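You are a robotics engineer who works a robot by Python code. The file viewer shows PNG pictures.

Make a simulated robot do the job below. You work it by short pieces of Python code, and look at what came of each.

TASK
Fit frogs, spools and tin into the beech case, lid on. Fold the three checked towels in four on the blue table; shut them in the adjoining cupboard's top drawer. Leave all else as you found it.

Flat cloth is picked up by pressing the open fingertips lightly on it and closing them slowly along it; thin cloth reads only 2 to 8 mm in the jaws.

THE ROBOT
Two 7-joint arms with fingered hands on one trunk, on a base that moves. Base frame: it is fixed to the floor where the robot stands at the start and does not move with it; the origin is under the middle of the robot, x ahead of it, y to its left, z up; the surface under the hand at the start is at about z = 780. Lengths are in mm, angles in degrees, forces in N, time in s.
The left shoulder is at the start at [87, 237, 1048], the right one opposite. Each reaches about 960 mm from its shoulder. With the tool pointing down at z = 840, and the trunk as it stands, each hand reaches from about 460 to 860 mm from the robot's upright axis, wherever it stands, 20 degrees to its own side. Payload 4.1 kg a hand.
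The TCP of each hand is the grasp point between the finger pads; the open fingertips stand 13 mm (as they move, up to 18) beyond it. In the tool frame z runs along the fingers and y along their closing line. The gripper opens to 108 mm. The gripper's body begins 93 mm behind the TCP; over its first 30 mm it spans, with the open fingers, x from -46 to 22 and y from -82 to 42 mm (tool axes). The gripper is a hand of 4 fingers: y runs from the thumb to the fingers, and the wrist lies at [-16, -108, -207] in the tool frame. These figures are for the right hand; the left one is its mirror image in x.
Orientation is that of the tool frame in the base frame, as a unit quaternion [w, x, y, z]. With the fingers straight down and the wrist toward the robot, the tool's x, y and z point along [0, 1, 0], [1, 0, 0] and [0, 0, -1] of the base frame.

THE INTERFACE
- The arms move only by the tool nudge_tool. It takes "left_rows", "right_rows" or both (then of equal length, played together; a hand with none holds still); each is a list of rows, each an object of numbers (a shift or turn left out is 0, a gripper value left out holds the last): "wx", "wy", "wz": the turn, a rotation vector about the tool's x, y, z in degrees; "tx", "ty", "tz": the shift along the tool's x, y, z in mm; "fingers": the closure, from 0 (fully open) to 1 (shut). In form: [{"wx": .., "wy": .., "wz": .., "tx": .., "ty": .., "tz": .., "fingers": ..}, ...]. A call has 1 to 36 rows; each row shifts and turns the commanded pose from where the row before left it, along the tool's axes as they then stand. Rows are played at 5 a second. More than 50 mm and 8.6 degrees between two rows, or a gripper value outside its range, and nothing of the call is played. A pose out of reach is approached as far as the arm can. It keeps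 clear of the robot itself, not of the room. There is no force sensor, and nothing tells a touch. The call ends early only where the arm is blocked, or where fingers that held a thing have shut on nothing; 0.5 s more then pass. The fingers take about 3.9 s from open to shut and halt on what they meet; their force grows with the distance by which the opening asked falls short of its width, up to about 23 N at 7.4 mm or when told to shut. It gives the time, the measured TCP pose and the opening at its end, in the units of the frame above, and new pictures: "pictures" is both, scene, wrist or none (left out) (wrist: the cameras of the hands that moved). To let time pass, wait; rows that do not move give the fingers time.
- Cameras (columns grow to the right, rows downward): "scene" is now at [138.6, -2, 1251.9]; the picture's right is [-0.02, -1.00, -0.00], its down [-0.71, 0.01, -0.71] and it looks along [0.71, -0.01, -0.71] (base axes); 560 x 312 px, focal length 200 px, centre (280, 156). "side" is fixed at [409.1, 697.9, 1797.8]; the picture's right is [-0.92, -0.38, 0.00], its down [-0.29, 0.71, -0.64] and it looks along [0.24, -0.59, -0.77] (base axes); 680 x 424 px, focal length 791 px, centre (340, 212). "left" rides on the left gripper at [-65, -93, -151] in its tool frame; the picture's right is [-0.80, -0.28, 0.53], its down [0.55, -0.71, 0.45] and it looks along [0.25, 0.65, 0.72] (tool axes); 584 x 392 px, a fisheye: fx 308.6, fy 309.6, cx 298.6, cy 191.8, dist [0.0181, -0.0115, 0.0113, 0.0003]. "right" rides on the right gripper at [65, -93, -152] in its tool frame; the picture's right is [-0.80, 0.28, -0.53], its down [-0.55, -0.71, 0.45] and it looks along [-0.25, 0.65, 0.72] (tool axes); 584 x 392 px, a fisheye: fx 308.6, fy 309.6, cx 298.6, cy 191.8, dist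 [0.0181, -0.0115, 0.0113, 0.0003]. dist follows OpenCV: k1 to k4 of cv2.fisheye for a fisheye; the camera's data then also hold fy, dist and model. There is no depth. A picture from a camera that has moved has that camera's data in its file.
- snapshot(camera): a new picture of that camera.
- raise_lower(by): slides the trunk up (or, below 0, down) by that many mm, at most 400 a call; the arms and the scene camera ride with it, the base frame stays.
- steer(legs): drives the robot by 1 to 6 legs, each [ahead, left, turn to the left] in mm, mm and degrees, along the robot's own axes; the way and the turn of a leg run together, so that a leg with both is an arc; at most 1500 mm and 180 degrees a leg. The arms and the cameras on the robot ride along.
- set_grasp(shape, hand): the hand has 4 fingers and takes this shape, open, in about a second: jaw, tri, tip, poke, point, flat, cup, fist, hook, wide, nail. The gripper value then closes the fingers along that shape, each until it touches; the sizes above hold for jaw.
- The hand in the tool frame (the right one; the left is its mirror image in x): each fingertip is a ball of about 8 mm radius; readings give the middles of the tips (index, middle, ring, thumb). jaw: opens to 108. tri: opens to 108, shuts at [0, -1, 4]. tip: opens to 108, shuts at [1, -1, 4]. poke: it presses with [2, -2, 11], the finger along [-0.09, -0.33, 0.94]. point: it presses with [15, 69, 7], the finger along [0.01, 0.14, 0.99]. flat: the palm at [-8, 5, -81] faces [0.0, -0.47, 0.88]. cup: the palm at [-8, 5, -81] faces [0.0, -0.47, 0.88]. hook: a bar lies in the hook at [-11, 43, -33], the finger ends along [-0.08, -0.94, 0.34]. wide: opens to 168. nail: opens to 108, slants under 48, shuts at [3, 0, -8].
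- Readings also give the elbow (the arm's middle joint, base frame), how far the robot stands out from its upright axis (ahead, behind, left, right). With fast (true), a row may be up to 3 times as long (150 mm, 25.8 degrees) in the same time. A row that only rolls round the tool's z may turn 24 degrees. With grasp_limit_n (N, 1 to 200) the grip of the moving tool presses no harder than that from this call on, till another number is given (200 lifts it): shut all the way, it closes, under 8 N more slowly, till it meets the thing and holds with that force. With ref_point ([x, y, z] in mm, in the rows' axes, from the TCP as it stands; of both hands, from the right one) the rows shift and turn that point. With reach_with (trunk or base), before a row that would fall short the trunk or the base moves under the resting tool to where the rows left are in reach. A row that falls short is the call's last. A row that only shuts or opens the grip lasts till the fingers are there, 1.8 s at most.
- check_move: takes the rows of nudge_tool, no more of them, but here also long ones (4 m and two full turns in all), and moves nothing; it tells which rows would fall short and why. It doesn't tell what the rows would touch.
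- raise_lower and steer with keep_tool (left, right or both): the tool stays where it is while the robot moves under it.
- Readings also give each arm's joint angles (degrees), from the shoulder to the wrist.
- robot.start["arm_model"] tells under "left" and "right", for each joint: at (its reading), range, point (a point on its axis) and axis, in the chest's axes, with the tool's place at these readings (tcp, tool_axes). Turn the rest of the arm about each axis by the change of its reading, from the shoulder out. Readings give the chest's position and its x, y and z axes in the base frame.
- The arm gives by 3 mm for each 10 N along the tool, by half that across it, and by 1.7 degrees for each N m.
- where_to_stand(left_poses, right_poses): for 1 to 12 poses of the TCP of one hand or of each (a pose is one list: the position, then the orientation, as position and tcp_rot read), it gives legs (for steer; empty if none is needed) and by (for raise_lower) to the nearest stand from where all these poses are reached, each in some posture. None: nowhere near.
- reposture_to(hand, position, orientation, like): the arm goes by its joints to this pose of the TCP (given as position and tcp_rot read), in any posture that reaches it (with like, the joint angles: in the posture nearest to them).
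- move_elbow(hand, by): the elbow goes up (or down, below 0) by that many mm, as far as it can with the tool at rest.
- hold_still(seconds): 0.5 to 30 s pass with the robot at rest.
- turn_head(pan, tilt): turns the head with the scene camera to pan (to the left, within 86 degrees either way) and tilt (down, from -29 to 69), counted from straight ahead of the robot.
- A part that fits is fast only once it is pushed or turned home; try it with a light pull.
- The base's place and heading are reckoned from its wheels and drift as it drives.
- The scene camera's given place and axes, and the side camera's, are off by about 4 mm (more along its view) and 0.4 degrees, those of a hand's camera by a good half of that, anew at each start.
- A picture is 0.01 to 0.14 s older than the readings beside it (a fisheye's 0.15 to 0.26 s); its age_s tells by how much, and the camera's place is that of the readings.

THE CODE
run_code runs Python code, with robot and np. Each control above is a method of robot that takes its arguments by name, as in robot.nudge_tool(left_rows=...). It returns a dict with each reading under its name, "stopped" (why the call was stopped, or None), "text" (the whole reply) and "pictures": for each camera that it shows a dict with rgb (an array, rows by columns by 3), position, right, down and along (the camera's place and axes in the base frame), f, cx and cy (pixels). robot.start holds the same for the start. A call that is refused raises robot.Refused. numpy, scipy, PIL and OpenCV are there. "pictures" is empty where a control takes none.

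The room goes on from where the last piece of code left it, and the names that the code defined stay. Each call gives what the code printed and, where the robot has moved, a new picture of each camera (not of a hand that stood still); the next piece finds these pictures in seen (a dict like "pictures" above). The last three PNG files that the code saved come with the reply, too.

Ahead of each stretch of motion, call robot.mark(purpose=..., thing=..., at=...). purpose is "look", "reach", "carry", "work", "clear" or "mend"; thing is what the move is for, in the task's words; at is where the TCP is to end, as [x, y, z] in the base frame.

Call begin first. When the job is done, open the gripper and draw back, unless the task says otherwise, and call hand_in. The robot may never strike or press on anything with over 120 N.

Request:
begin()

```text
The code runs in /workdir/runs/start0.
time: 0.0
left_position: [605.5, 295.5, 961.2]
left_tcp_rot: [0.0, 0.708, 0.706, 0.0]
left_grip_width: 107.5
left_shape: jaw
left_fingertips: [[-9.0, 60.0, 4.8], [10.2, 62.4, 4.5], [27.8, 62.3, 0.0], [7.2, -60.2, 2.4]]
left_joint angles: [50.3, 63.5, -23.0, 127.6, 61.0, -100.2, 57.3]
left_elbow: [316.0, 538.0, 981.0]
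right_position: [655.2, -215.3, 965.3]
right_tcp_rot: [-0.001, 0.706, 0.708, -0.001]
right_grip_width: 107.8
right_shape: jaw
right_fingertips: [[8.9, 61.0, 4.1], [-9.6, 61.3, 5.2], [-27.5, 62.5, -0.4], [-6.7, -60.9, 1.4]]
right_joint angles: [73.0, 62.2, -42.3, 99.0, -114.1, 88.7, -133.1]
right_elbow: [371.0, -497.0, 1072.0]
trunk travel left (down, up): [-547.0, 393.0]
robot x, y, heading: [-0.1, -2.9, -0.2]
stands out: [740.0, 290.0, 620.0, 580.0]
chest position: [5.1, -0.4, 1039.8]
chest axes: [[1.0, 0.0, -0.0049], [0.0, 1.0, 0.0004], [0.0049, -0.0004, 1.0]]
head pan, tilt: [-1.1, 44.8]
at 0 s; pictures: scene, right, left, side
```

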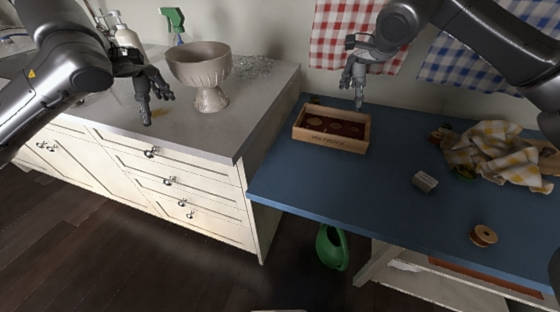

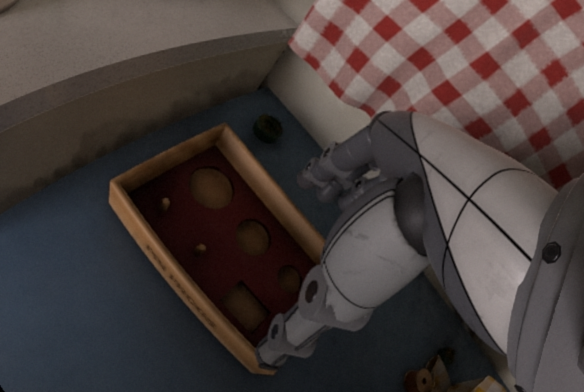

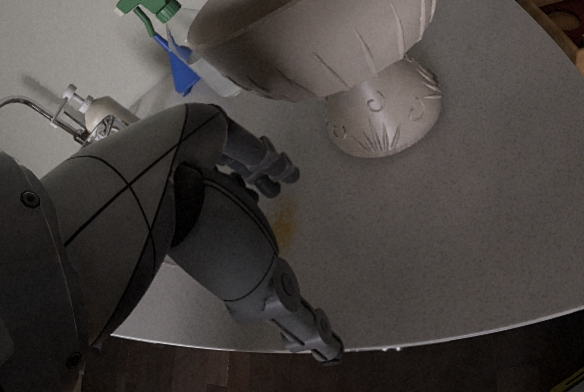

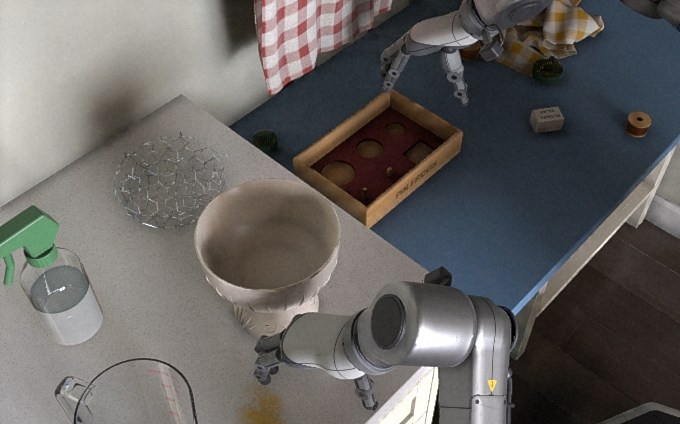

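```python
import numpy as np, cv2, json
from PIL import Image
print(robot.start.keys())
print(robot.start['text'])
print(json.dumps(robot.start['arm_model'],default=str)[:3000])
P=robot.start['pictures']
for k,v in P.items():
    print(k,{a:(b if a!='rgb' else b.shape) for a,b in v.items()})
def up(p,name,s=3,box=None):
    im=Image.fromarray(np.asarray(p['rgb']).astype(np.uint8))
    if box: im=im.crop(box)
    im=im.resize((int(im.width*s),int(im.height*s)),Image.BICUBIC); im.save(name)
up(P['scene'],'a.png',3); up(P['side'],'b.png',2.5); up(P['right'],'c.png',2.5)
```

```text
dict_keys(['stopped', 'text', 'time', 'left_position', 'left_tcp_rot', 'left_grip_width', 'left_shape', 'left_fingertips', 'left_joint angles', 'left_elbow', 'right_position', 'right_tcp_rot', 'right_grip_width', 'right_shape', 'right_fingertips', 'right_joint angles', 'right_elbow', 'trunk travel left (down, up)', 'robot x, y, heading', 'stands out', 'chest position', 'chest axes', 'head pan, tilt', 'pictures', 'arm_model'])
time: 0.0
left_position: [605.5, 295.5, 961.2]
left_tcp_rot: [0.0, 0.708, 0.706, 0.0]
left_grip_width: 107.5
left_shape: jaw
left_fingertips: [[-9.0, 60.0, 4.8], [10.2, 62.4, 4.5], [27.8, 62.3, 0.0], [7.2, -60.2, 2.4]]
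left_joint angles: [50.3, 63.5, -23.0, 127.6, 61.0, -100.2, 57.3]
left_elbow: [316.0, 538.0, 981.0]
right_position: [655.2, -215.3, 965.3]
right_tcp_rot: [-0.001, 0.706, 0.708, -0.001]
right_grip_width: 107.8
right_shape: jaw
right_fingertips: [[8.9, 61.0, 4.1], [-9.6, 61.3, 5.2], [-27.5, 62.5, -0.4], [-6.7, -60.9, 1.4]]
right_joint angles: [73.0, 62.2, -42.3, 99.0, -114.1, 88.7, -133.1]
right_elbow: [371.0, -497.0, 1072.0]
trunk travel left (down, up): [-547.0, 393.0]
robot x, y, heading: [-0.1, -2.9, -0.2]
stands out: [740.0, 290.0, 620.0, 580.0]
chest position: [5.1, -0.4, 1039.8]
chest axes: [[1.0, 0.0, -0.0049], [0.0, 1.0, 0.0004], [0.0049, -0.0004, 1.0]]
head pan, tilt: [-1.1, 44.8]
{"left": {"at": [50.3, 63.52, -22.97, 127.63, 61.01, -100.22, 57.34], "range": [[-66.0, 170.0], [-23.0, 147.0], [-147.0, 147.0], [2.0, 144.0], [-164.0, 164.0], [-115.0, 115.0], [-172.0, 172.0]], "point": [[64.9, 166.1, 0.5], [81.6, 237.3, 8.0], [142.8, 331.7, -15.6], [310.7, 538.8, -57.1], [372.4, 463.8, -4.8], [485.8, 312.8, 133.0], [519.3, 312.8, 89.5]], "axis": [[0.0014, -0.9555, -0.2951], [0.6352, -0.2271, 0.7382], [-0.5322, -0.8213, 0.2053], [0.2674, -0.3932, -0.8797], [-0.3111, 0.8288, -0.4651], [-0.6681, -0.5388, -0.5132], [-0.61, 0.0015, 0.7924]], "slides": [false, false, false, false, false, false, false], "tcp": [596.1, 296.3, -72.8], "tool_axes": [[0.0018, 1.0, -0.0005], [0.9999, -0.0018, 0.0103], [0.0103, -0.0006, -0.9999]]}, "right": {"at": [72.98, 62.16, -42.34, 98.97, -114.09, 88.65, -133.12], "range": [[-66.0, 170.0], [-23.0, 147.0], [-147.0, 147.0], [2.0, 144.0], [-164.0, 164.0], [-115.0, 115.0], [-172.0, 172.0]], "point": [[64.9, -165.3, 0.6], [85.7, -234.3, 15.4], [163.3, -318.9, 17.1], [365.8, -496.6, 33.7], [448.9, -439.3, 78.1], [535.8, -230.9, 138.3], [569.3, -230.8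, 94.7]], "axis": [[-0.0014, -0.9552, 0.2959], [-0.2883, -0.2829, -0.9148], [0.6764, -0.7364, 0.0146], [-0.3068, -0.2637, 0.9145], [0.5559, 0.7303, 0.3971], [-0.58, 0.683, -0.444], [0.6083, 0.0006, -0.7937]], "slides": [false, false, false, false, false, false, false], "tcp": [645.7, -214.6, -67.7], "tool_axes": [[-0.001, 1.0, 0.0], [1.0, 0.001, 0.0082], [0.0082, 0.0001, -1.0]]}}
scene {'position': array([ 138.6,   -2. , 1251.9]), 'right': array([-1.890e-02, -9.998e-01, -3.000e-04]), 'down': array([-0.7074,  0.0136, -0.7067]), 'along': array([ 0.7066, -0.0132, -0.7075]), 'f': 199.7, 'cx': 280.0, 'cy': 156.0, 'age_s': 0.038, 'rgb': (312, 560, 3)}
right {'position': array([ 562.2, -151.3, 1116.9]), 'right': array([ 0.2843, -0.7976,  0.5319]), 'down': array([-0.7059, -0.5496, -0.4468]), 'along': array([ 0.6487, -0.2485, -0.7193]), 'f': 308.6, 'cx': 298.6, 'cy': 191.8, 'fy': 309.6, 'dist': array([ 0.0181, -0.0115,  0.0113,  0.0003]), 'model': 'fisheye', 'age_s': 0.179, 'rgb': (392, 584, 3)}
left {'position': array([ 511.8,  230. , 1112.8]), 'right': array([-0.2843, -0.7976, -0.5322]), 'down': array([-0.7043,  0.5503, -0.4486]), 'along': array([ 0.6506,  0.2472, -0.7181]), 'f': 308.6, 'cx': 298.6, 'cy': 191.8, 'fy': 309.6, 'dist': array([ 0.0181, -0.0115,  0.0113,  0.0003]), 'model': 'fisheye', 'age_s': 0.186, 'rgb': (392, 584, 3)}
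side {'position': array([ 409.1,  697.9, 1797.8]), 'right': array([-0.9245, -0.3813,  0.    ]), 'down': array([-0.2925,  0.7092, -0.6415]), 'along': array([ 0.2446, -0.593 , -0.7671]), 'f': 791.2, 'cx': 340.0, 'cy': 212.0, 'age_s': 0.043, 'rgb': (424, 680, 3)}
at 0 s; pictures: a.png, b.png, c.png
```

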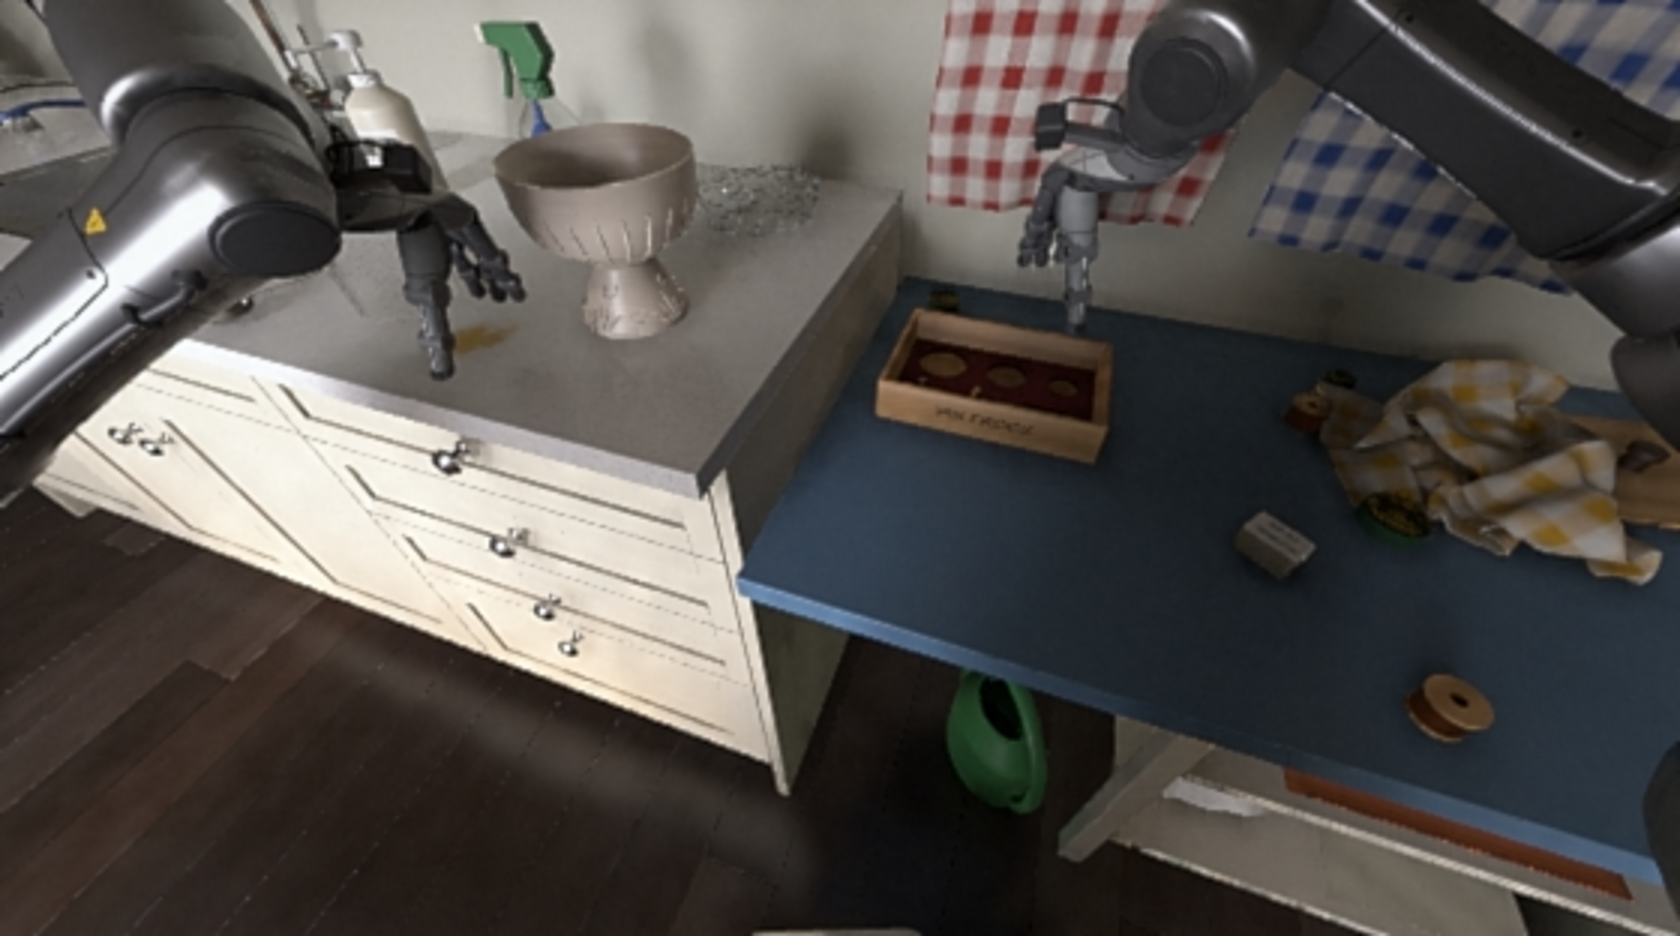

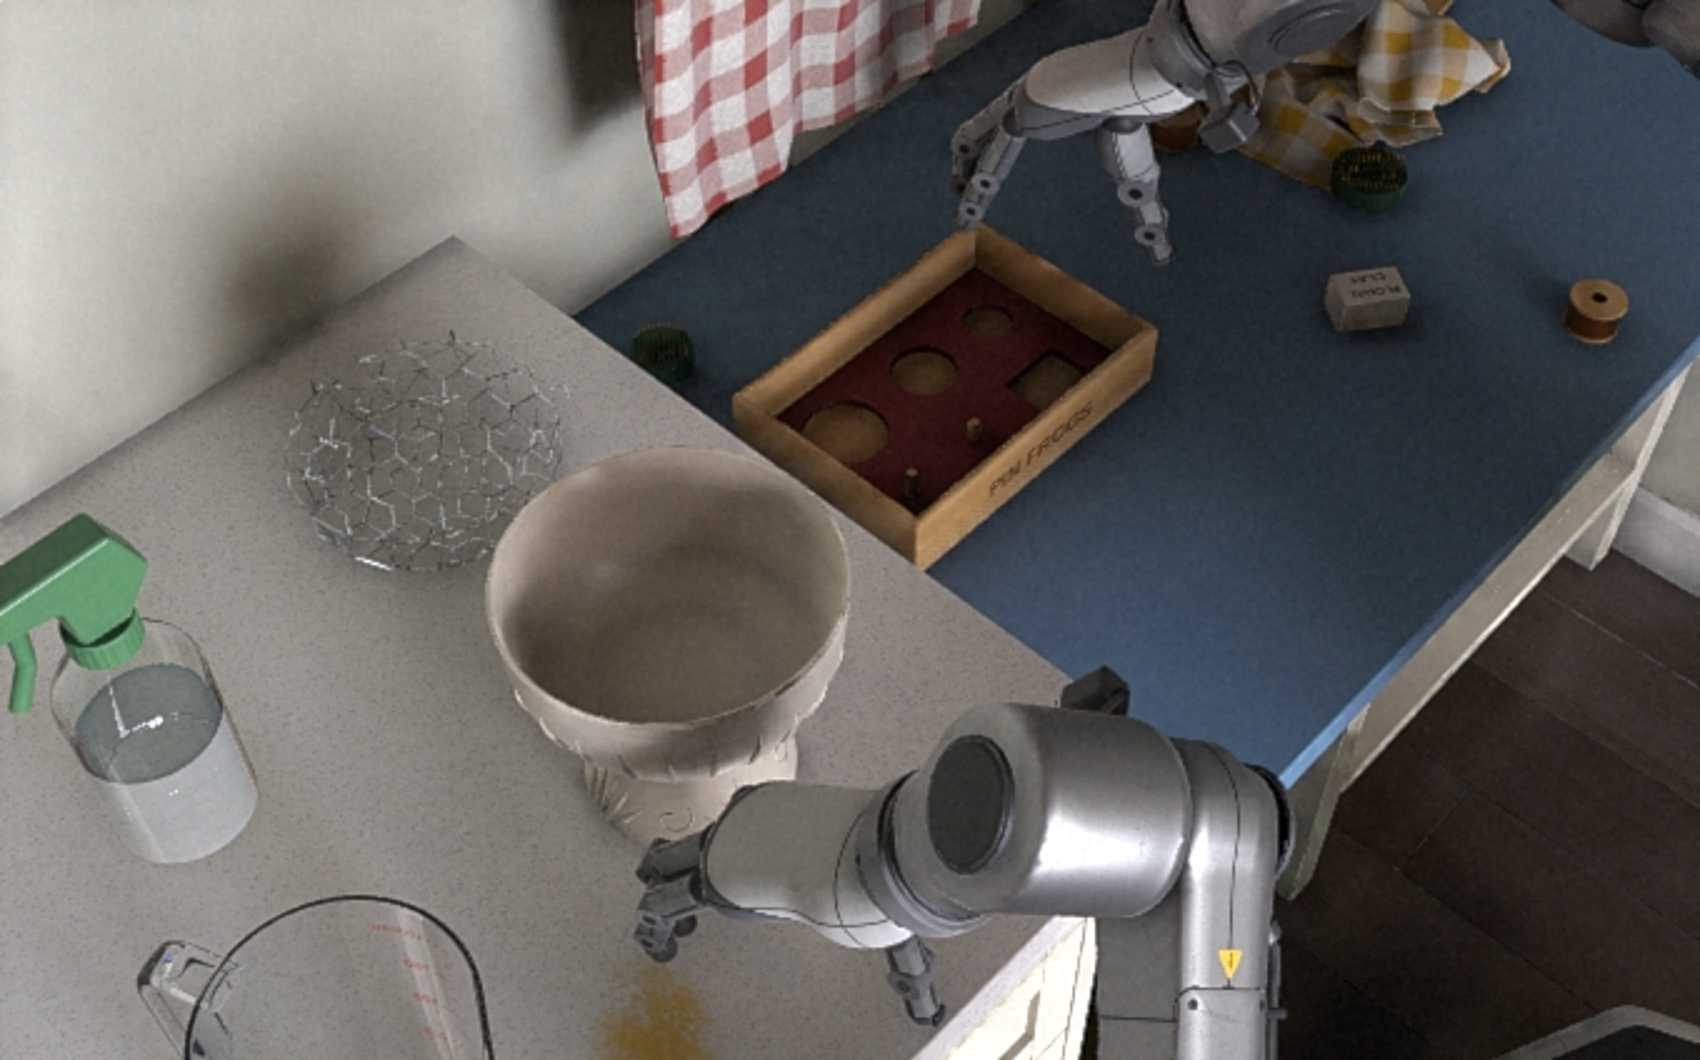

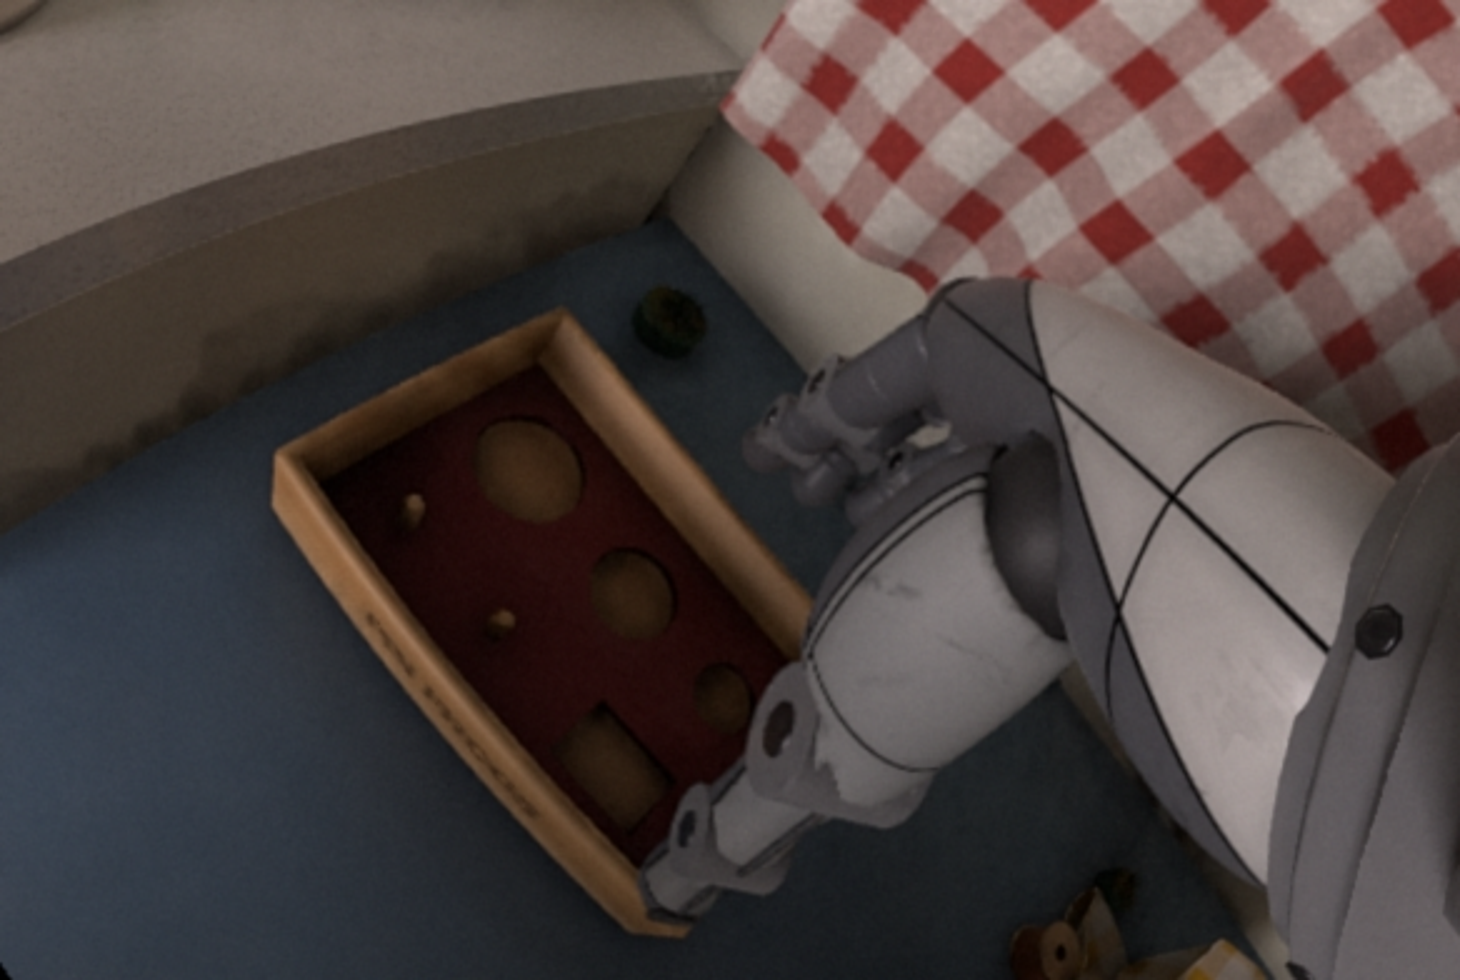

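```python
from scipy.spatial.transform import Rotation as Rot
np.set_printoptions(precision=1,suppress=True,linewidth=150)
def ray(p,u,v):
    f=p['f'];fy=p.get('fy',f)
    x=(u-p['cx'])/f; y=(v-p['cy'])/fy
    if p.get('model')=='fisheye':
        td=np.hypot(x,y); th=td; k=p['dist']
        for _ in range(20):
            g=th*(1+k[0]*th**2+k[1]*th**4+k[2]*th**6+k[3]*th**8)-td
            dg=1+3*k[0]*th**2+5*k[1]*th**4+7*k[2]*th**6+9*k[3]*th**8
            th-=g/dg
        d=np.array([x/max(td,1e-9)*np.sin(th),y/max(td,1e-9)*np.sin(th),np.cos(th)])
    else: d=np.array([x,y,1.])
    w=d[0]*np.array(p['right'])+d[1]*np.array(p['down'])+d[2]*np.array(p['along'])
    return np.array(p['position'],float),w/np.linalg.norm(w)
def proj(p,X):
    X=np.asarray(X,float); d=X-np.array(p['position'])
    x=d@np.array(p['right']);y=d@np.array(p['down']);z=d@np.array(p['along'])
    f=p['f'];fy=p.get('fy',f)
    if p.get('model')=='fisheye':
        r=np.hypot(x,y); th=np.arctan2(r,z);k=p['dist']
        td=th*(1+k[0]*th**2+k[1]*th**4+k[2]*th**6+k[3]*th**8)
        return np.stack([p['cx']+f*td*x/r,p['cy']+fy*td*y/r],-1)
    return np.stack([p['cx']+f*x/z,p['cy']+fy*y/z],-1)
def onz(p,u,v,z):
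    o,d=ray(p,u,v); return o+d*(z-o[2])/d[2]
def onplane(p,u,v,p0,n):
    o,d=ray(p,u,v); n=np.array(n,float); return o+d*((np.array(p0)-o)@n)/(d@n)
def tri(*obs):
    A=np.zeros((3,3));b=np.zeros(3);R=[]
    for p,u,v in obs:
        o,d=ray(p,u,v);M=np.eye(3)-np.outer(d,d);A+=M;b+=M@o;R.append((o,M))
    X=np.linalg.solve(A,b)
    return X,[round(float(np.linalg.norm(M@(X-o))),1) for o,M in R]
S0=P
robot.mark(purpose='look',thing='table and towels',at=[655,-215,965])
r=robot.turn_head(pan=-45,tilt=25)
print(r['text'])
H1=r['pictures']['scene']
up(H1,'a.png',3)
```

```text
time: 1.5
left_position: [605.7, 295.1, 961.4]
left_tcp_rot: [0.0, 0.708, 0.706, 0.0]
left_grip_width: 107.5
left_shape: jaw
left_fingertips: [[-9.0, 60.0, 4.8], [10.2, 62.4, 4.5], [27.8, 62.3, 0.0], [7.2, -60.2, 2.4]]
left_joint angles: [50.4, 63.5, -23.0, 127.6, 61.1, -100.3, 57.3]
left_elbow: [316.0, 538.0, 982.0]
right_position: [655.3, -215.8, 965.4]
right_tcp_rot: [-0.002, 0.706, 0.708, -0.001]
right_grip_width: 107.8
right_shape: jaw
right_fingertips: [[8.9, 61.0, 4.1], [-9.6, 61.3, 5.2], [-27.5, 62.5, -0.4], [-6.7, -60.9, 1.4]]
right_joint angles: [73.0, 62.2, -42.3, 98.9, -114.0, 88.6, -133.2]
right_elbow: [371.0, -497.0, 1072.0]
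trunk travel left (down, up): [-547.0, 393.0]
robot x, y, heading: [-0.0, -2.9, -0.2]
stands out: [740.0, 290.0, 620.0, 580.0]
chest position: [5.1, -0.5, 1039.8]
chest axes: [[1.0, -0.0001, -0.0049], [0.0001, 1.0, 0.0004], [0.0049, -0.0004, 1.0]]
head pan, tilt: [-45.0, 24.9]
at 2 s; pictures: scene, side, a.png
```

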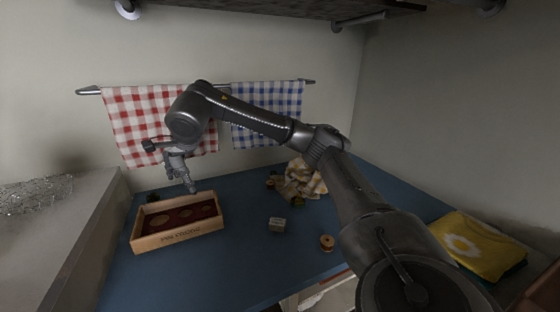

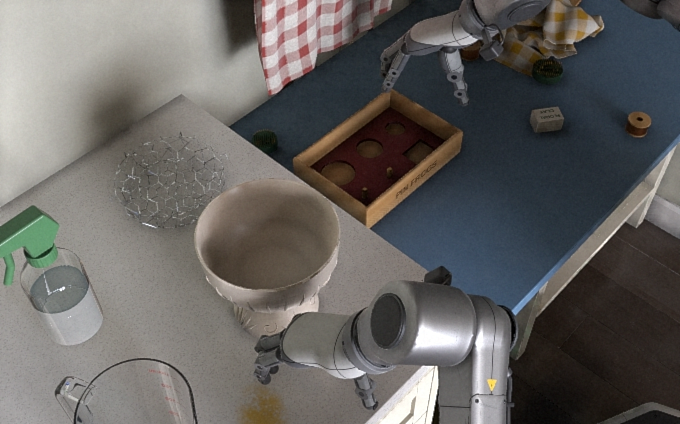

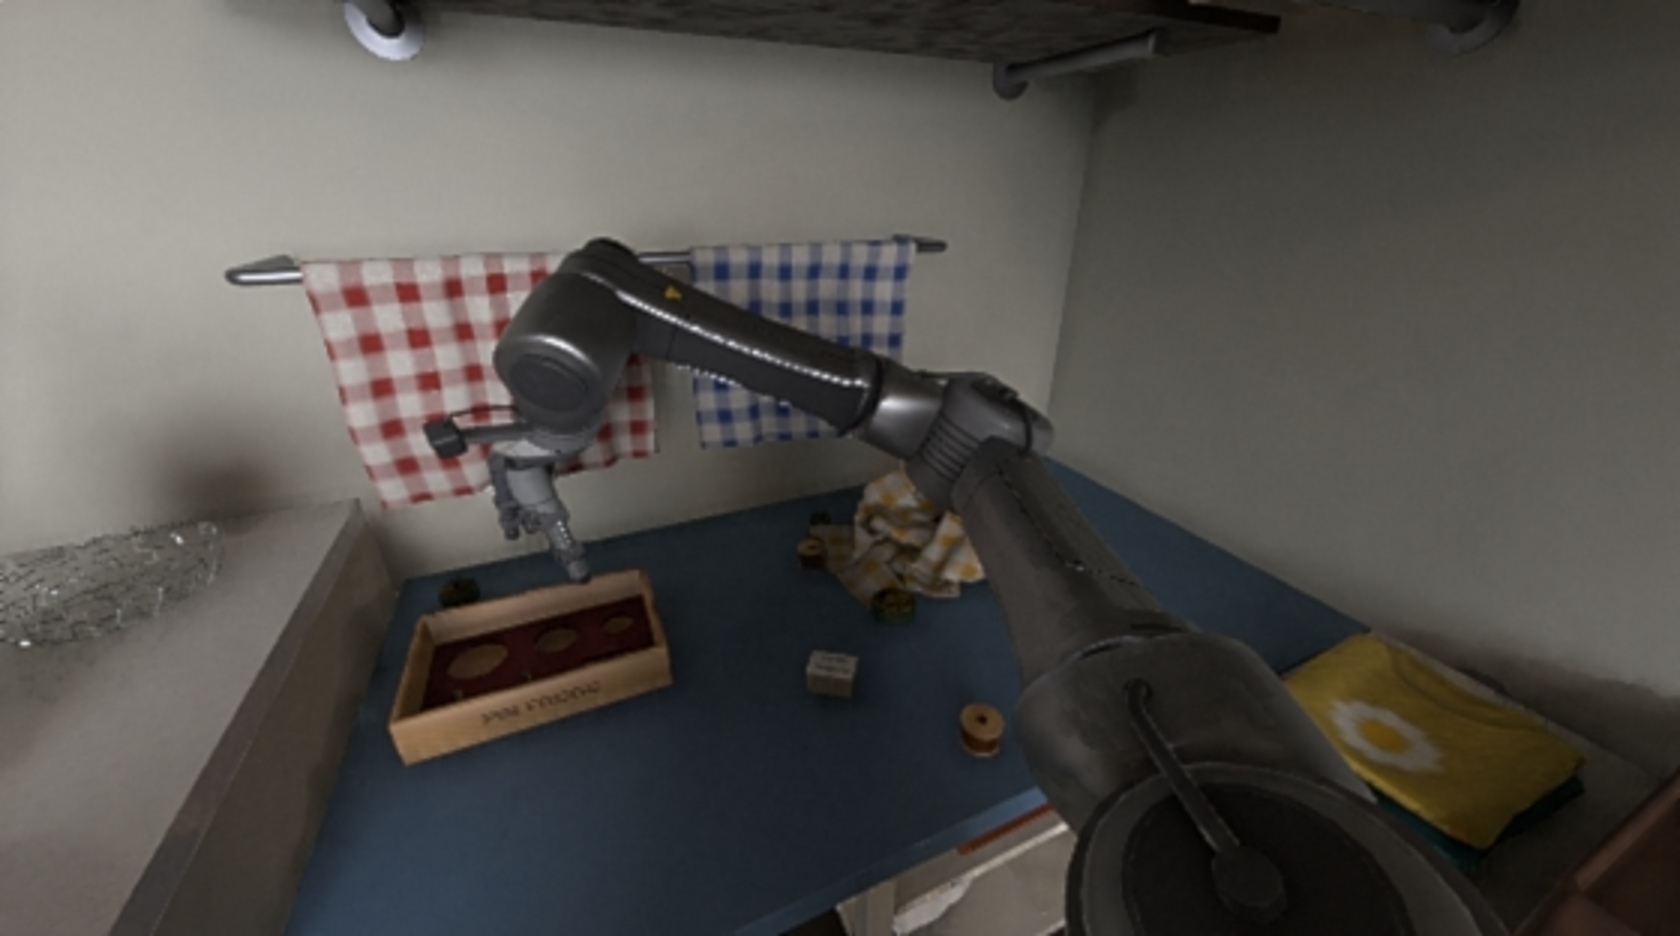

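```python
sc,sd,rc,lc=S0['scene'],S0['side'],S0['right'],S0['left']
def T(name,*o):
    X,e=tri(*o);print(name,X,e);return X
T('case FL top',(sc,878/3,378/3),(sd,918/2.5,517/2.5),(rc,278/2.5,452/2.5))
T('case BL top',(sc,915/3,309/3),(sd,733/2.5,397/2.5),(rc,562/2.5,309/2.5))
T('case BR top',(sc,1112/3,343/3),(sd,978/2.5,226/2.5))
T('case FR top',(sc,1107/3,427/3),(sd,1158/2.5,328/2.5))
T('case FL bot',(sc,876/3,414/3),(sd,922/2.5,570/2.5),(rc,273/2.5,505/2.5))
T('case FR bot',(sc,1094/3,463/3),(sd,1153/2.5,377/2.5))
T('spool top',(sc,1459/3,700/3),(sd,1599/2.5,297/2.5))
T('tin top',(sc,1283/3,537/3),(sd,1371/2.5,283/2.5))
T('big frog top',(sc,1397/3,512/3),(sd,1369/2.5,167/2.5))
T('mid frog top',(sc,945/3,295/3),(sd,662/2.5,345/2.5),(rc,673/2.5,314/2.5))
T('counter BR',(sc,902/3,190/3),(sd,454/2.5,236/2.5),(rc,738/2.5,70/2.5))
T('red towel BL',(sc,927/3,203/3),(sd,674/2.5,240/2.5),(rc,722/2.5,107/2.5))
T('table BL',(sc,905/3,277/3),(rc,662/2.5,217/2.5))
T('spool2',(sc,1309/3,402/3),(rc,1061/2.5,952/2.5))
T('small frog',(sc,1337/3,377/3),(rc,1116/2.5,887/2.5))
```

```text
case FL top [681.2 -62.5 847.3] [8.0, 4.6, 7.3]
case BL top [ 831.9 -118.1  844.4] [6.2, 2.6, 6.2]
case BR top [ 734.3 -331.4  854.8] [2.9, 2.9]
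case FR top [ 584.6 -276.   856.9] [1.3, 1.3]
case FL bot [678.8 -61.7 797.8] [7.5, 6.7, 8.3]
case FR bot [ 582.7 -277.1  808.6] [1.0, 1.0]
spool top [ 311.  -436.3  842.4] [0.0, 0.0]
tin top [ 461.9 -399.2  834.3] [0.2, 0.2]
big frog top [ 491.9 -524.9  831.6] [1.2, 1.2]
mid frog top [ 909.7 -169.2  818.4] [6.0, 3.2, 5.8]
counter BR [1026.5 -112.7  919.6] [7.3, 2.0, 7.7]
red towel BL [ 869.6 -125.7  964.1] [6.3, 2.4, 6.0]
table BL [1033.9 -127.5  783.1] [5.7, 5.7]
spool2 [ 661.4 -543.4  823.7] [0.4, 0.4]
small frog [ 725.8 -622.2  808.4] [2.2, 2.2]
at 2 s; pictures: none, as the robot has not moved
```

```python
z=783
for n,(u,v) in dict(FL=(741,577),F2=(1200,721),F3=(1650,860),BL=(905,277),B2=(1400,357),B3=(1610,391)).items():
    print(n,onz(sc,u/3,v/3,z))
print('H1')
for n,(u,v) in dict(BL=(404,581),B2=(860,486),R1=(1050,460),FR=(1369,629),F=(1283,676),F2=(1038,787),F3=(745,920)).items():
    print(n,onz(H1,u/3,v/3,z))
print('side')
for n,(u,v) in dict(F1=(1283,775),F2=(1699,340),B1=(578,316),B2=(1030,5)).items():
    print(n,onz(sd,u/2.5,v/2.5,z))
for n,(u,v) in dict(cFR=(697,473),cF2=(190,341),cBR=(902,190)).items():
    print(n,onz(sc,u/3,v/3,915))
print(H1['position'])
up(sc,'a.png',8,(400,100,560,210)); up(sd,'b.png',6,(440,0,680,150)); up(H1,'c.png',8,(250,140,350,230))
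```

```text
FL [464.5  84.6 783. ]
F2 [ 323.4 -285.5  783. ]
F3 [ 226.  -545.3  783. ]
BL [1043.  -124.5  783. ]
B2 [ 805.2 -774.4  783. ]
B3 [ 726.2 -989.8  783. ]
H1
BL [1039.2 -125.1  783. ]
B2 [ 793.2 -791.7  783. ]
R1 [  602.6 -1150.7   783. ]
FR [  72.5 -956.8  783. ]
F [ 130.1 -785.7  783. ]
F2 [ 257.3 -461.5  783. ]
F3 [ 358.2 -203.5  783. ]
side
F1 [416.3  -7.7 783. ]
F2 [ 230.6 -488.5  783. ]
B1 [ 995.8 -200.   783. ]
B2 [ 814.  -689.4  783. ]
cFR [471.7 104.5 915. ]
cF2 [668.7 644.  915. ]
cBR [1055.3 -111.1  915. ]
[ 122.3  -66.5 1282.7]
at 2 s; pictures: a.png, b.png, c.png
```

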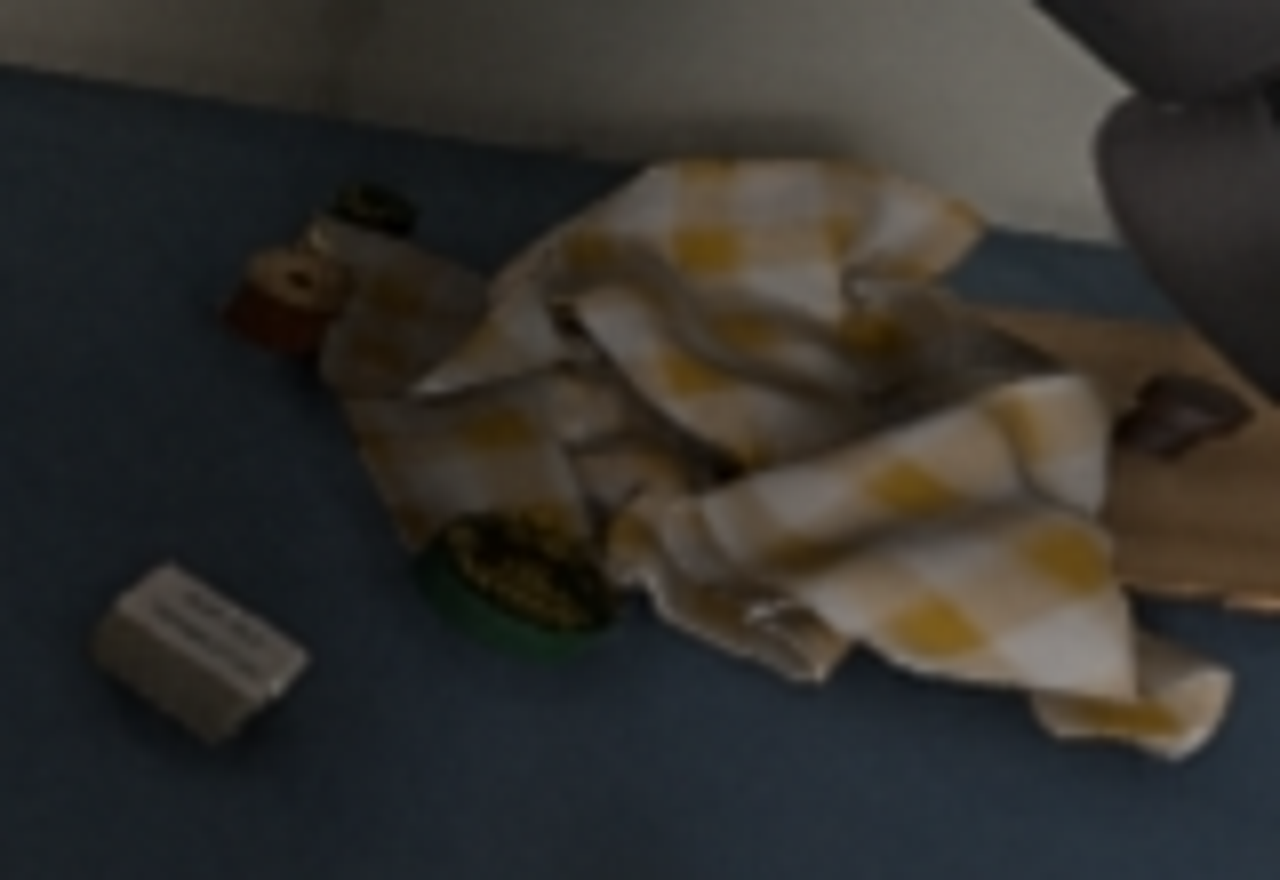

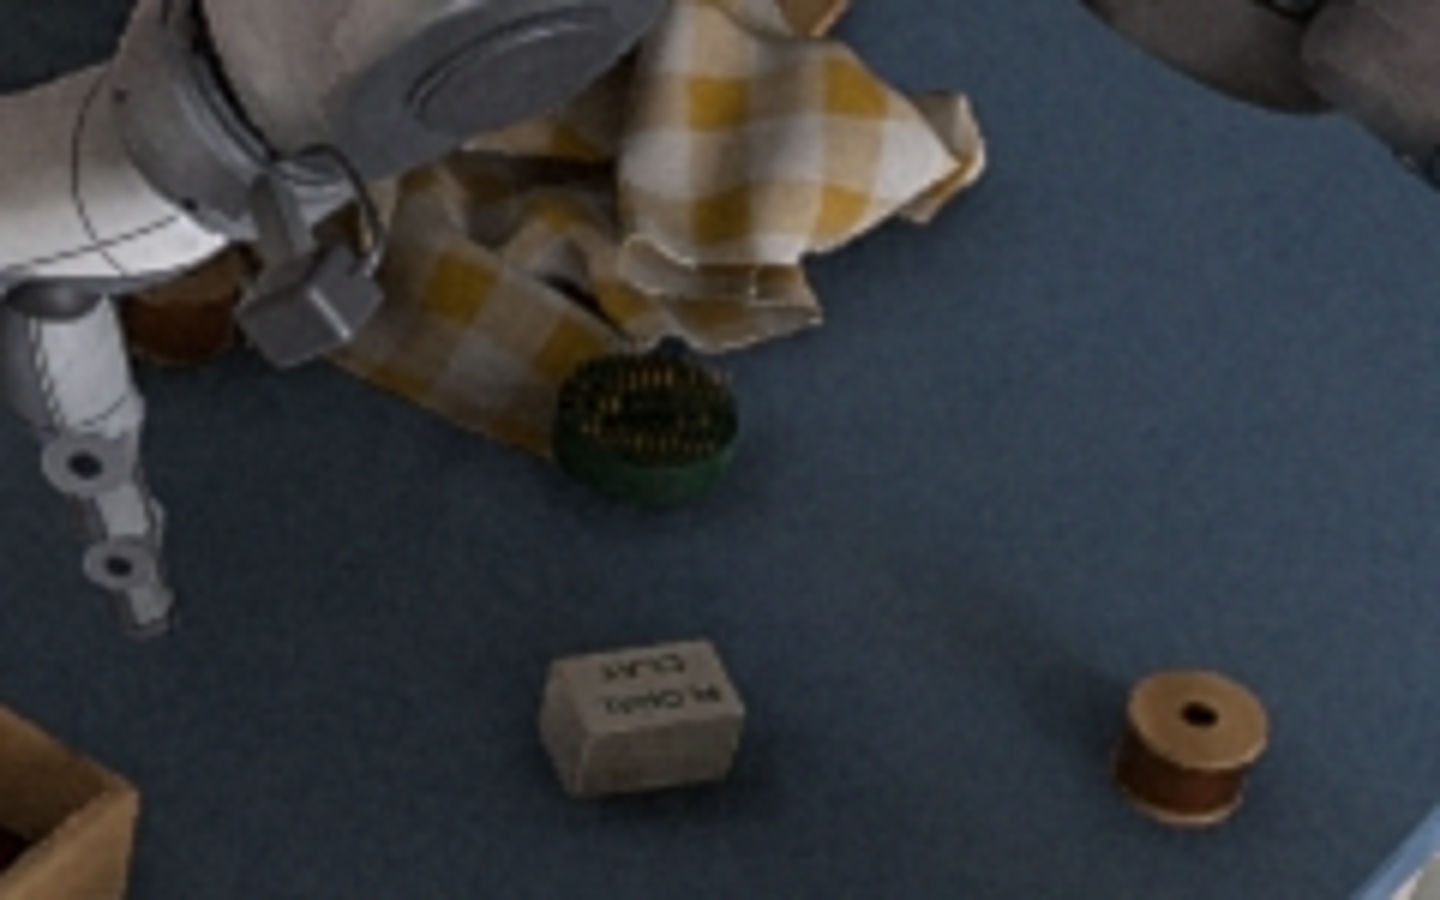

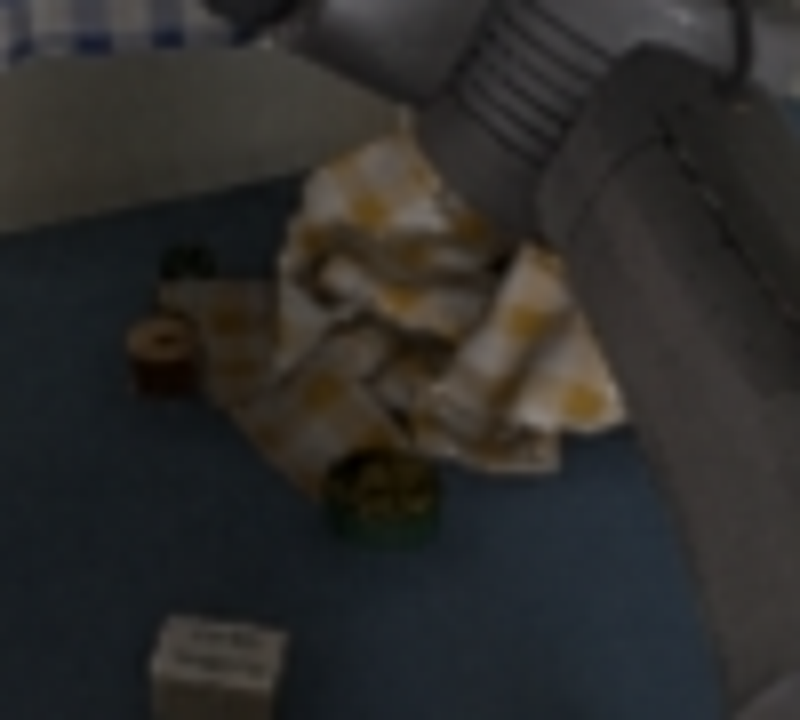

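```python
robot.mark(purpose='look',thing='floor room in front of the blue table',at=[655,-215,965])
r=robot.turn_head(pan=-35,tilt=66)
H2=r['pictures']['scene']
print(H2['position'],H2['along'])
def bright(p,name,s=3,box=None,g=0.6):
    a=np.asarray(p['rgb']).astype(float)/255
    a=(a**g*255).clip(0,255).astype(np.uint8)
    up({'rgb':a},name,s,box)
bright(H2,'a.png',3)
```

```text
[ 105.1  -34.9 1225.3] [ 0.3 -0.2 -0.9]
at 3 s; pictures: scene, side, a.png
```

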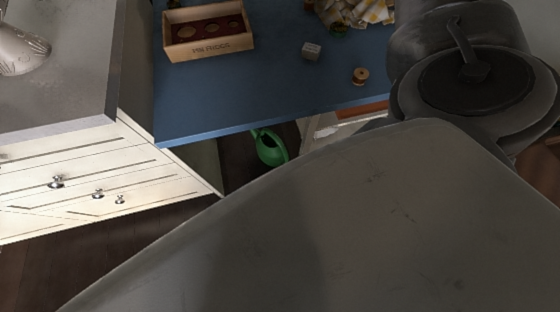

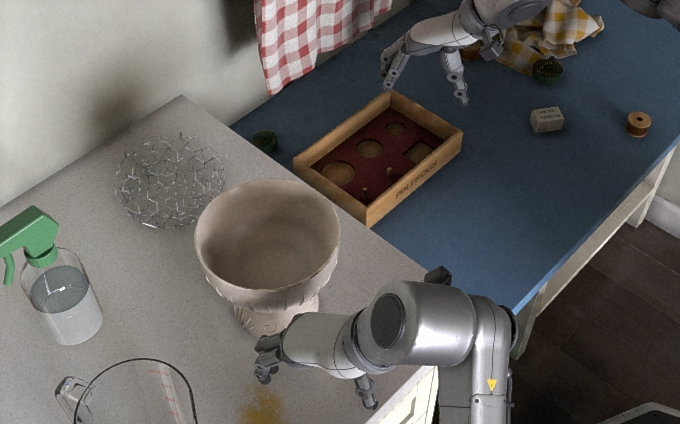

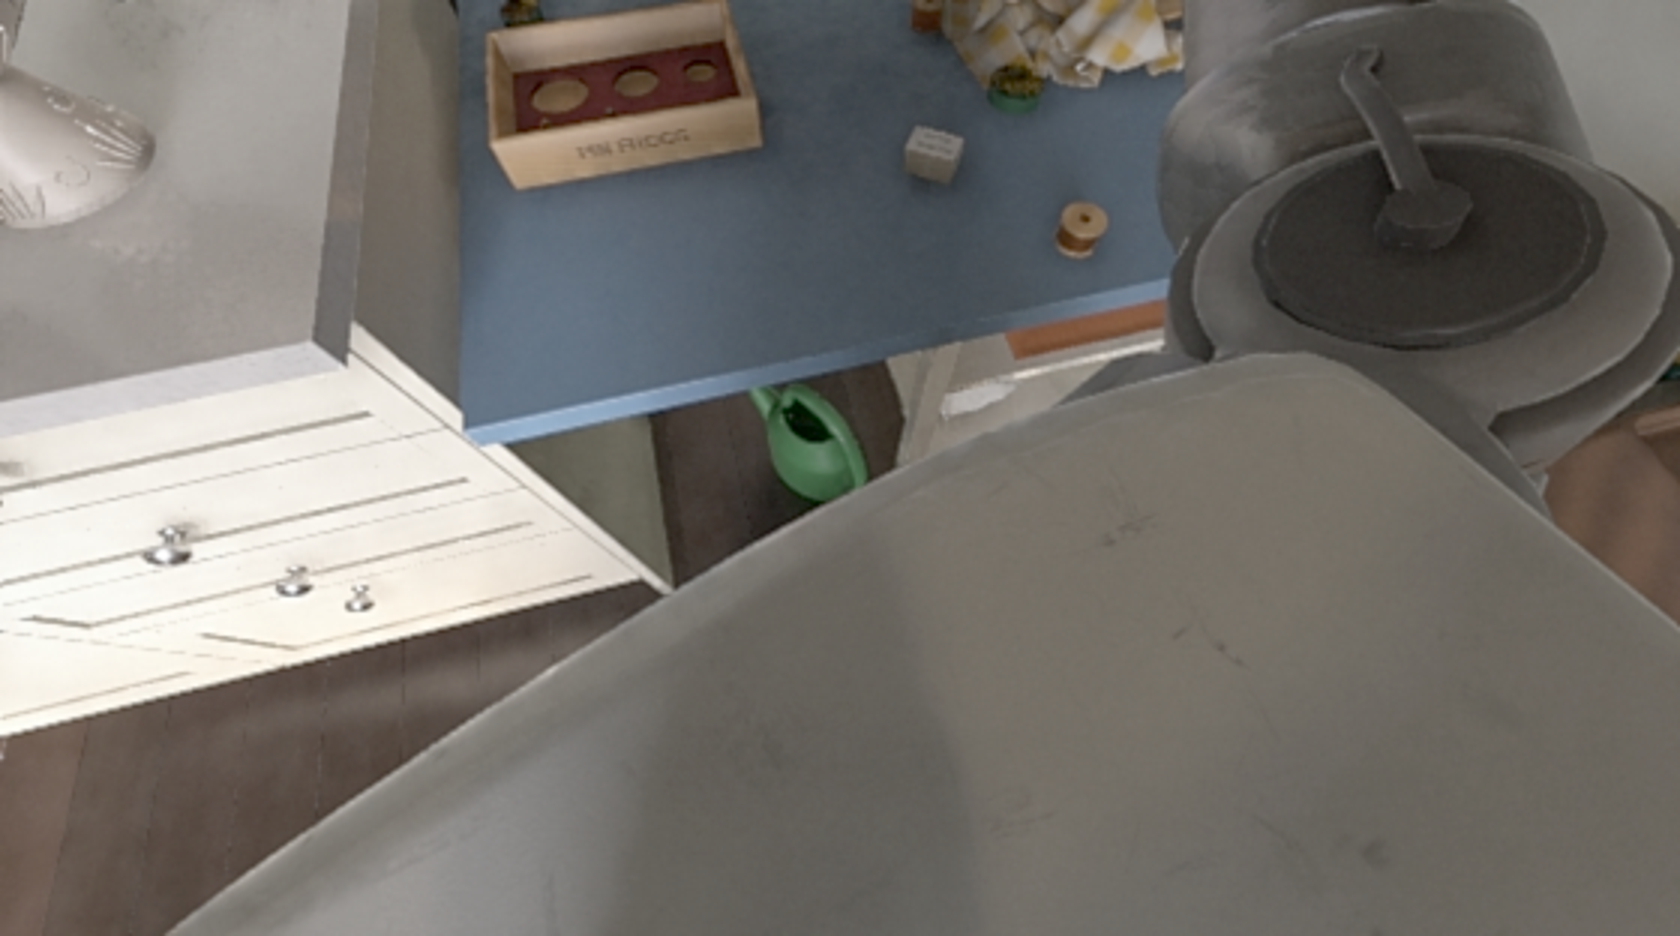

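```python
TH=np.radians(-20.4)
RW=Rot.from_euler('z',TH).as_matrix()   # room -> base
def toR(X): return np.asarray(X,float)@RW
def toB(X): return np.asarray(X,float)@RW.T
def TR(name,*o):
    X,e=tri(*o);print(name,'room',toR(X),e);return toR(X)
TR('bowl rim c',(sc,595/3,157/3),(sd,668/2.5,585/2.5))
TR('knob2',(sc,503/3,545/3),(H2,167/3,553/3))
TR('counter FR',(sc,697/3,473/3),(H2,311/3,341/3))
TR('table FL',(sc,741/3,577/3),(H2,468/3,431/3))
TR('red BL',(sc,927/3,203/3),(sd,674/2.5,240/2.5),(rc,722/2.5,107/2.5),(H1,385/3,508/3))
TR('red BR',(sc,1193/3,226/3),(sd,978/2.5,22/2.5),(H1,655/3,455/3))
TR('blue BL',(sc,1249/3,234/3),(H1,701/3,448/3))
print('knob1',toR(onplane(sc,447/3,461/3,toB([400,0,0]),toB([1,0,0]))))
for X in (870,900,940):
  print(X,[toR(onplane(H1,u/3,v/3,toB([X,0,0]),toB([1,0,0]))) for u,v in [(228,275),(302,263),(693,250),(915,240),(946,246),(385,508),(655,455),(701,448)]])
for z in (600,700,780):
  print(z,[toR(onz(H1,u/3,v/3,z)) for u,v in [(1369,632),(1585,760),(1487,850),(1650,775),(1530,930),(1679,770)]])
print('shelf',[toR(onplane(H1,u/3,v/3,toB([1021,0,0]),toB([1,0,0]))) for u,v in [(385,30),(1010,80),(450,12),(1100,70),(1050,450)]])
print('base?',[toR(onz(sd,1630/2.5,1005/2.5,z)) for z in (200,300,400)])
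print('floor cupboard',toR(onz(sc,783/3,795/3,0)),'leg',toR(onz(sc,1075/3,860/3,0)),'can',toR(onz(sc,1000/3,800/3,0)))
```

```text
bowl rim c room [ 591.1  434.9 1073.5] [0.2, 0.2]
knob2 room [414.  570.6 681.7] [1.4, 1.4]
counter FR room [393.1 252.2 930.8] [0.3, 0.3]
table FL room [395.9 233.8 800.6] [0.4, 0.4]
red BL room [857.6 186.6 965.6] [4.5, 2.4, 8.0, 3.8]
red BR room [847.  -95.7 983.3] [2.4, 0.9, 1.5]
blue BL room [ 834.5 -148.6  987.9] [0.6, 0.6]
knob1 [400.  550.1 840.4]
870 [array([ 870. ,  244.3, 1210. ]), array([ 870. ,  189.1, 1217.8]), array([ 870. , -169.6, 1216.7]), array([ 870. , -464.8, 1219.1]), array([ 870. , -514.7, 1209.9]), array([870. , 193.6, 961.9]), array([870. , -96.7, 972.9]), array([ 870. , -155.4,  972.3])]
900 [array([ 900. ,  255.1, 1207.1]), array([ 900. ,  197.7, 1215.2]), array([ 900. , -175.8, 1214. ]), array([ 900. , -483.1, 1216.5]), array([ 900. , -534.9, 1207. ]), array([900. , 202.4, 948.8]), array([900. , -99.9, 960.2]), array([ 900. , -161. ,  959.6])]
940 [array([ 940. ,  269.5, 1203.1]), array([ 940. ,  209.1, 1211.6]), array([ 940. , -184. , 1210.4]), array([ 940. , -507.4, 1213. ]), array([ 940., -562., 1203.]), array([940. , 214. , 931.3]), array([ 940. , -104.1,  943.3]), array([ 940. , -168.4,  942.6])]
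600 [array([  493.7, -1174.7,   600. ]), array([  229.9, -1147.2,   600. ]), array([ 224.1, -873.5,  600. ]), array([  185.3, -1191.5,   600. ]), array([ 165. , -807.1,  600. ]), array([  172.5, -1237.2,   600. ])]
700 [array([  441.5, -1005.5,   700. ]), array([ 216.4, -982.1,  700. ]), array([ 211.4, -748.4,  700. ]), array([  178.3, -1019.9,   700. ]), array([ 161. , -691.7,  700. ]), array([  167.4, -1058.9,   700. ])]
780 [array([ 399.8, -870.2,  780. ]), array([ 205.6, -849.9,  780. ]), array([ 201.3, -648.4,  780. ]), array([ 172.7, -882.6,  780. ]), array([ 157.8, -599.5,  780. ]), array([ 163.4, -916.2,  780. ])]
shelf [array([1021. ,   95.4, 1428.5]), array([1021. , -711.8, 1432.9]), array([1021. ,   32.1, 1449.6]), array([1021. , -892. , 1457.6]), array([1021. , -920.2,  774.1])]
base? [array([ 177.4, -249.9,  200. ]), array([ 175.1, -184.4,  300. ]), array([ 172.8, -118.9,  400. ])]
floor cupboard [440.9 271.    0. ] leg [ 515.5 -263.    -0. ] can [ 569.3 -121.8    0. ]
at 3 s; pictures: none, as the robot has not moved
```

```python
robot.mark(purpose='look',thing='furniture on the right',at=[655,-215,965])
r=robot.turn_head(pan=-85,tilt=32)
H3=r['pictures']['scene']
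print(H3['position'],H3['along'])
bright(H3,'a.png',3)
```

```text
[  64.1  -90.8 1271.6] [ 0.1 -0.8 -0.5]
at 5 s; pictures: scene, side, a.png
```

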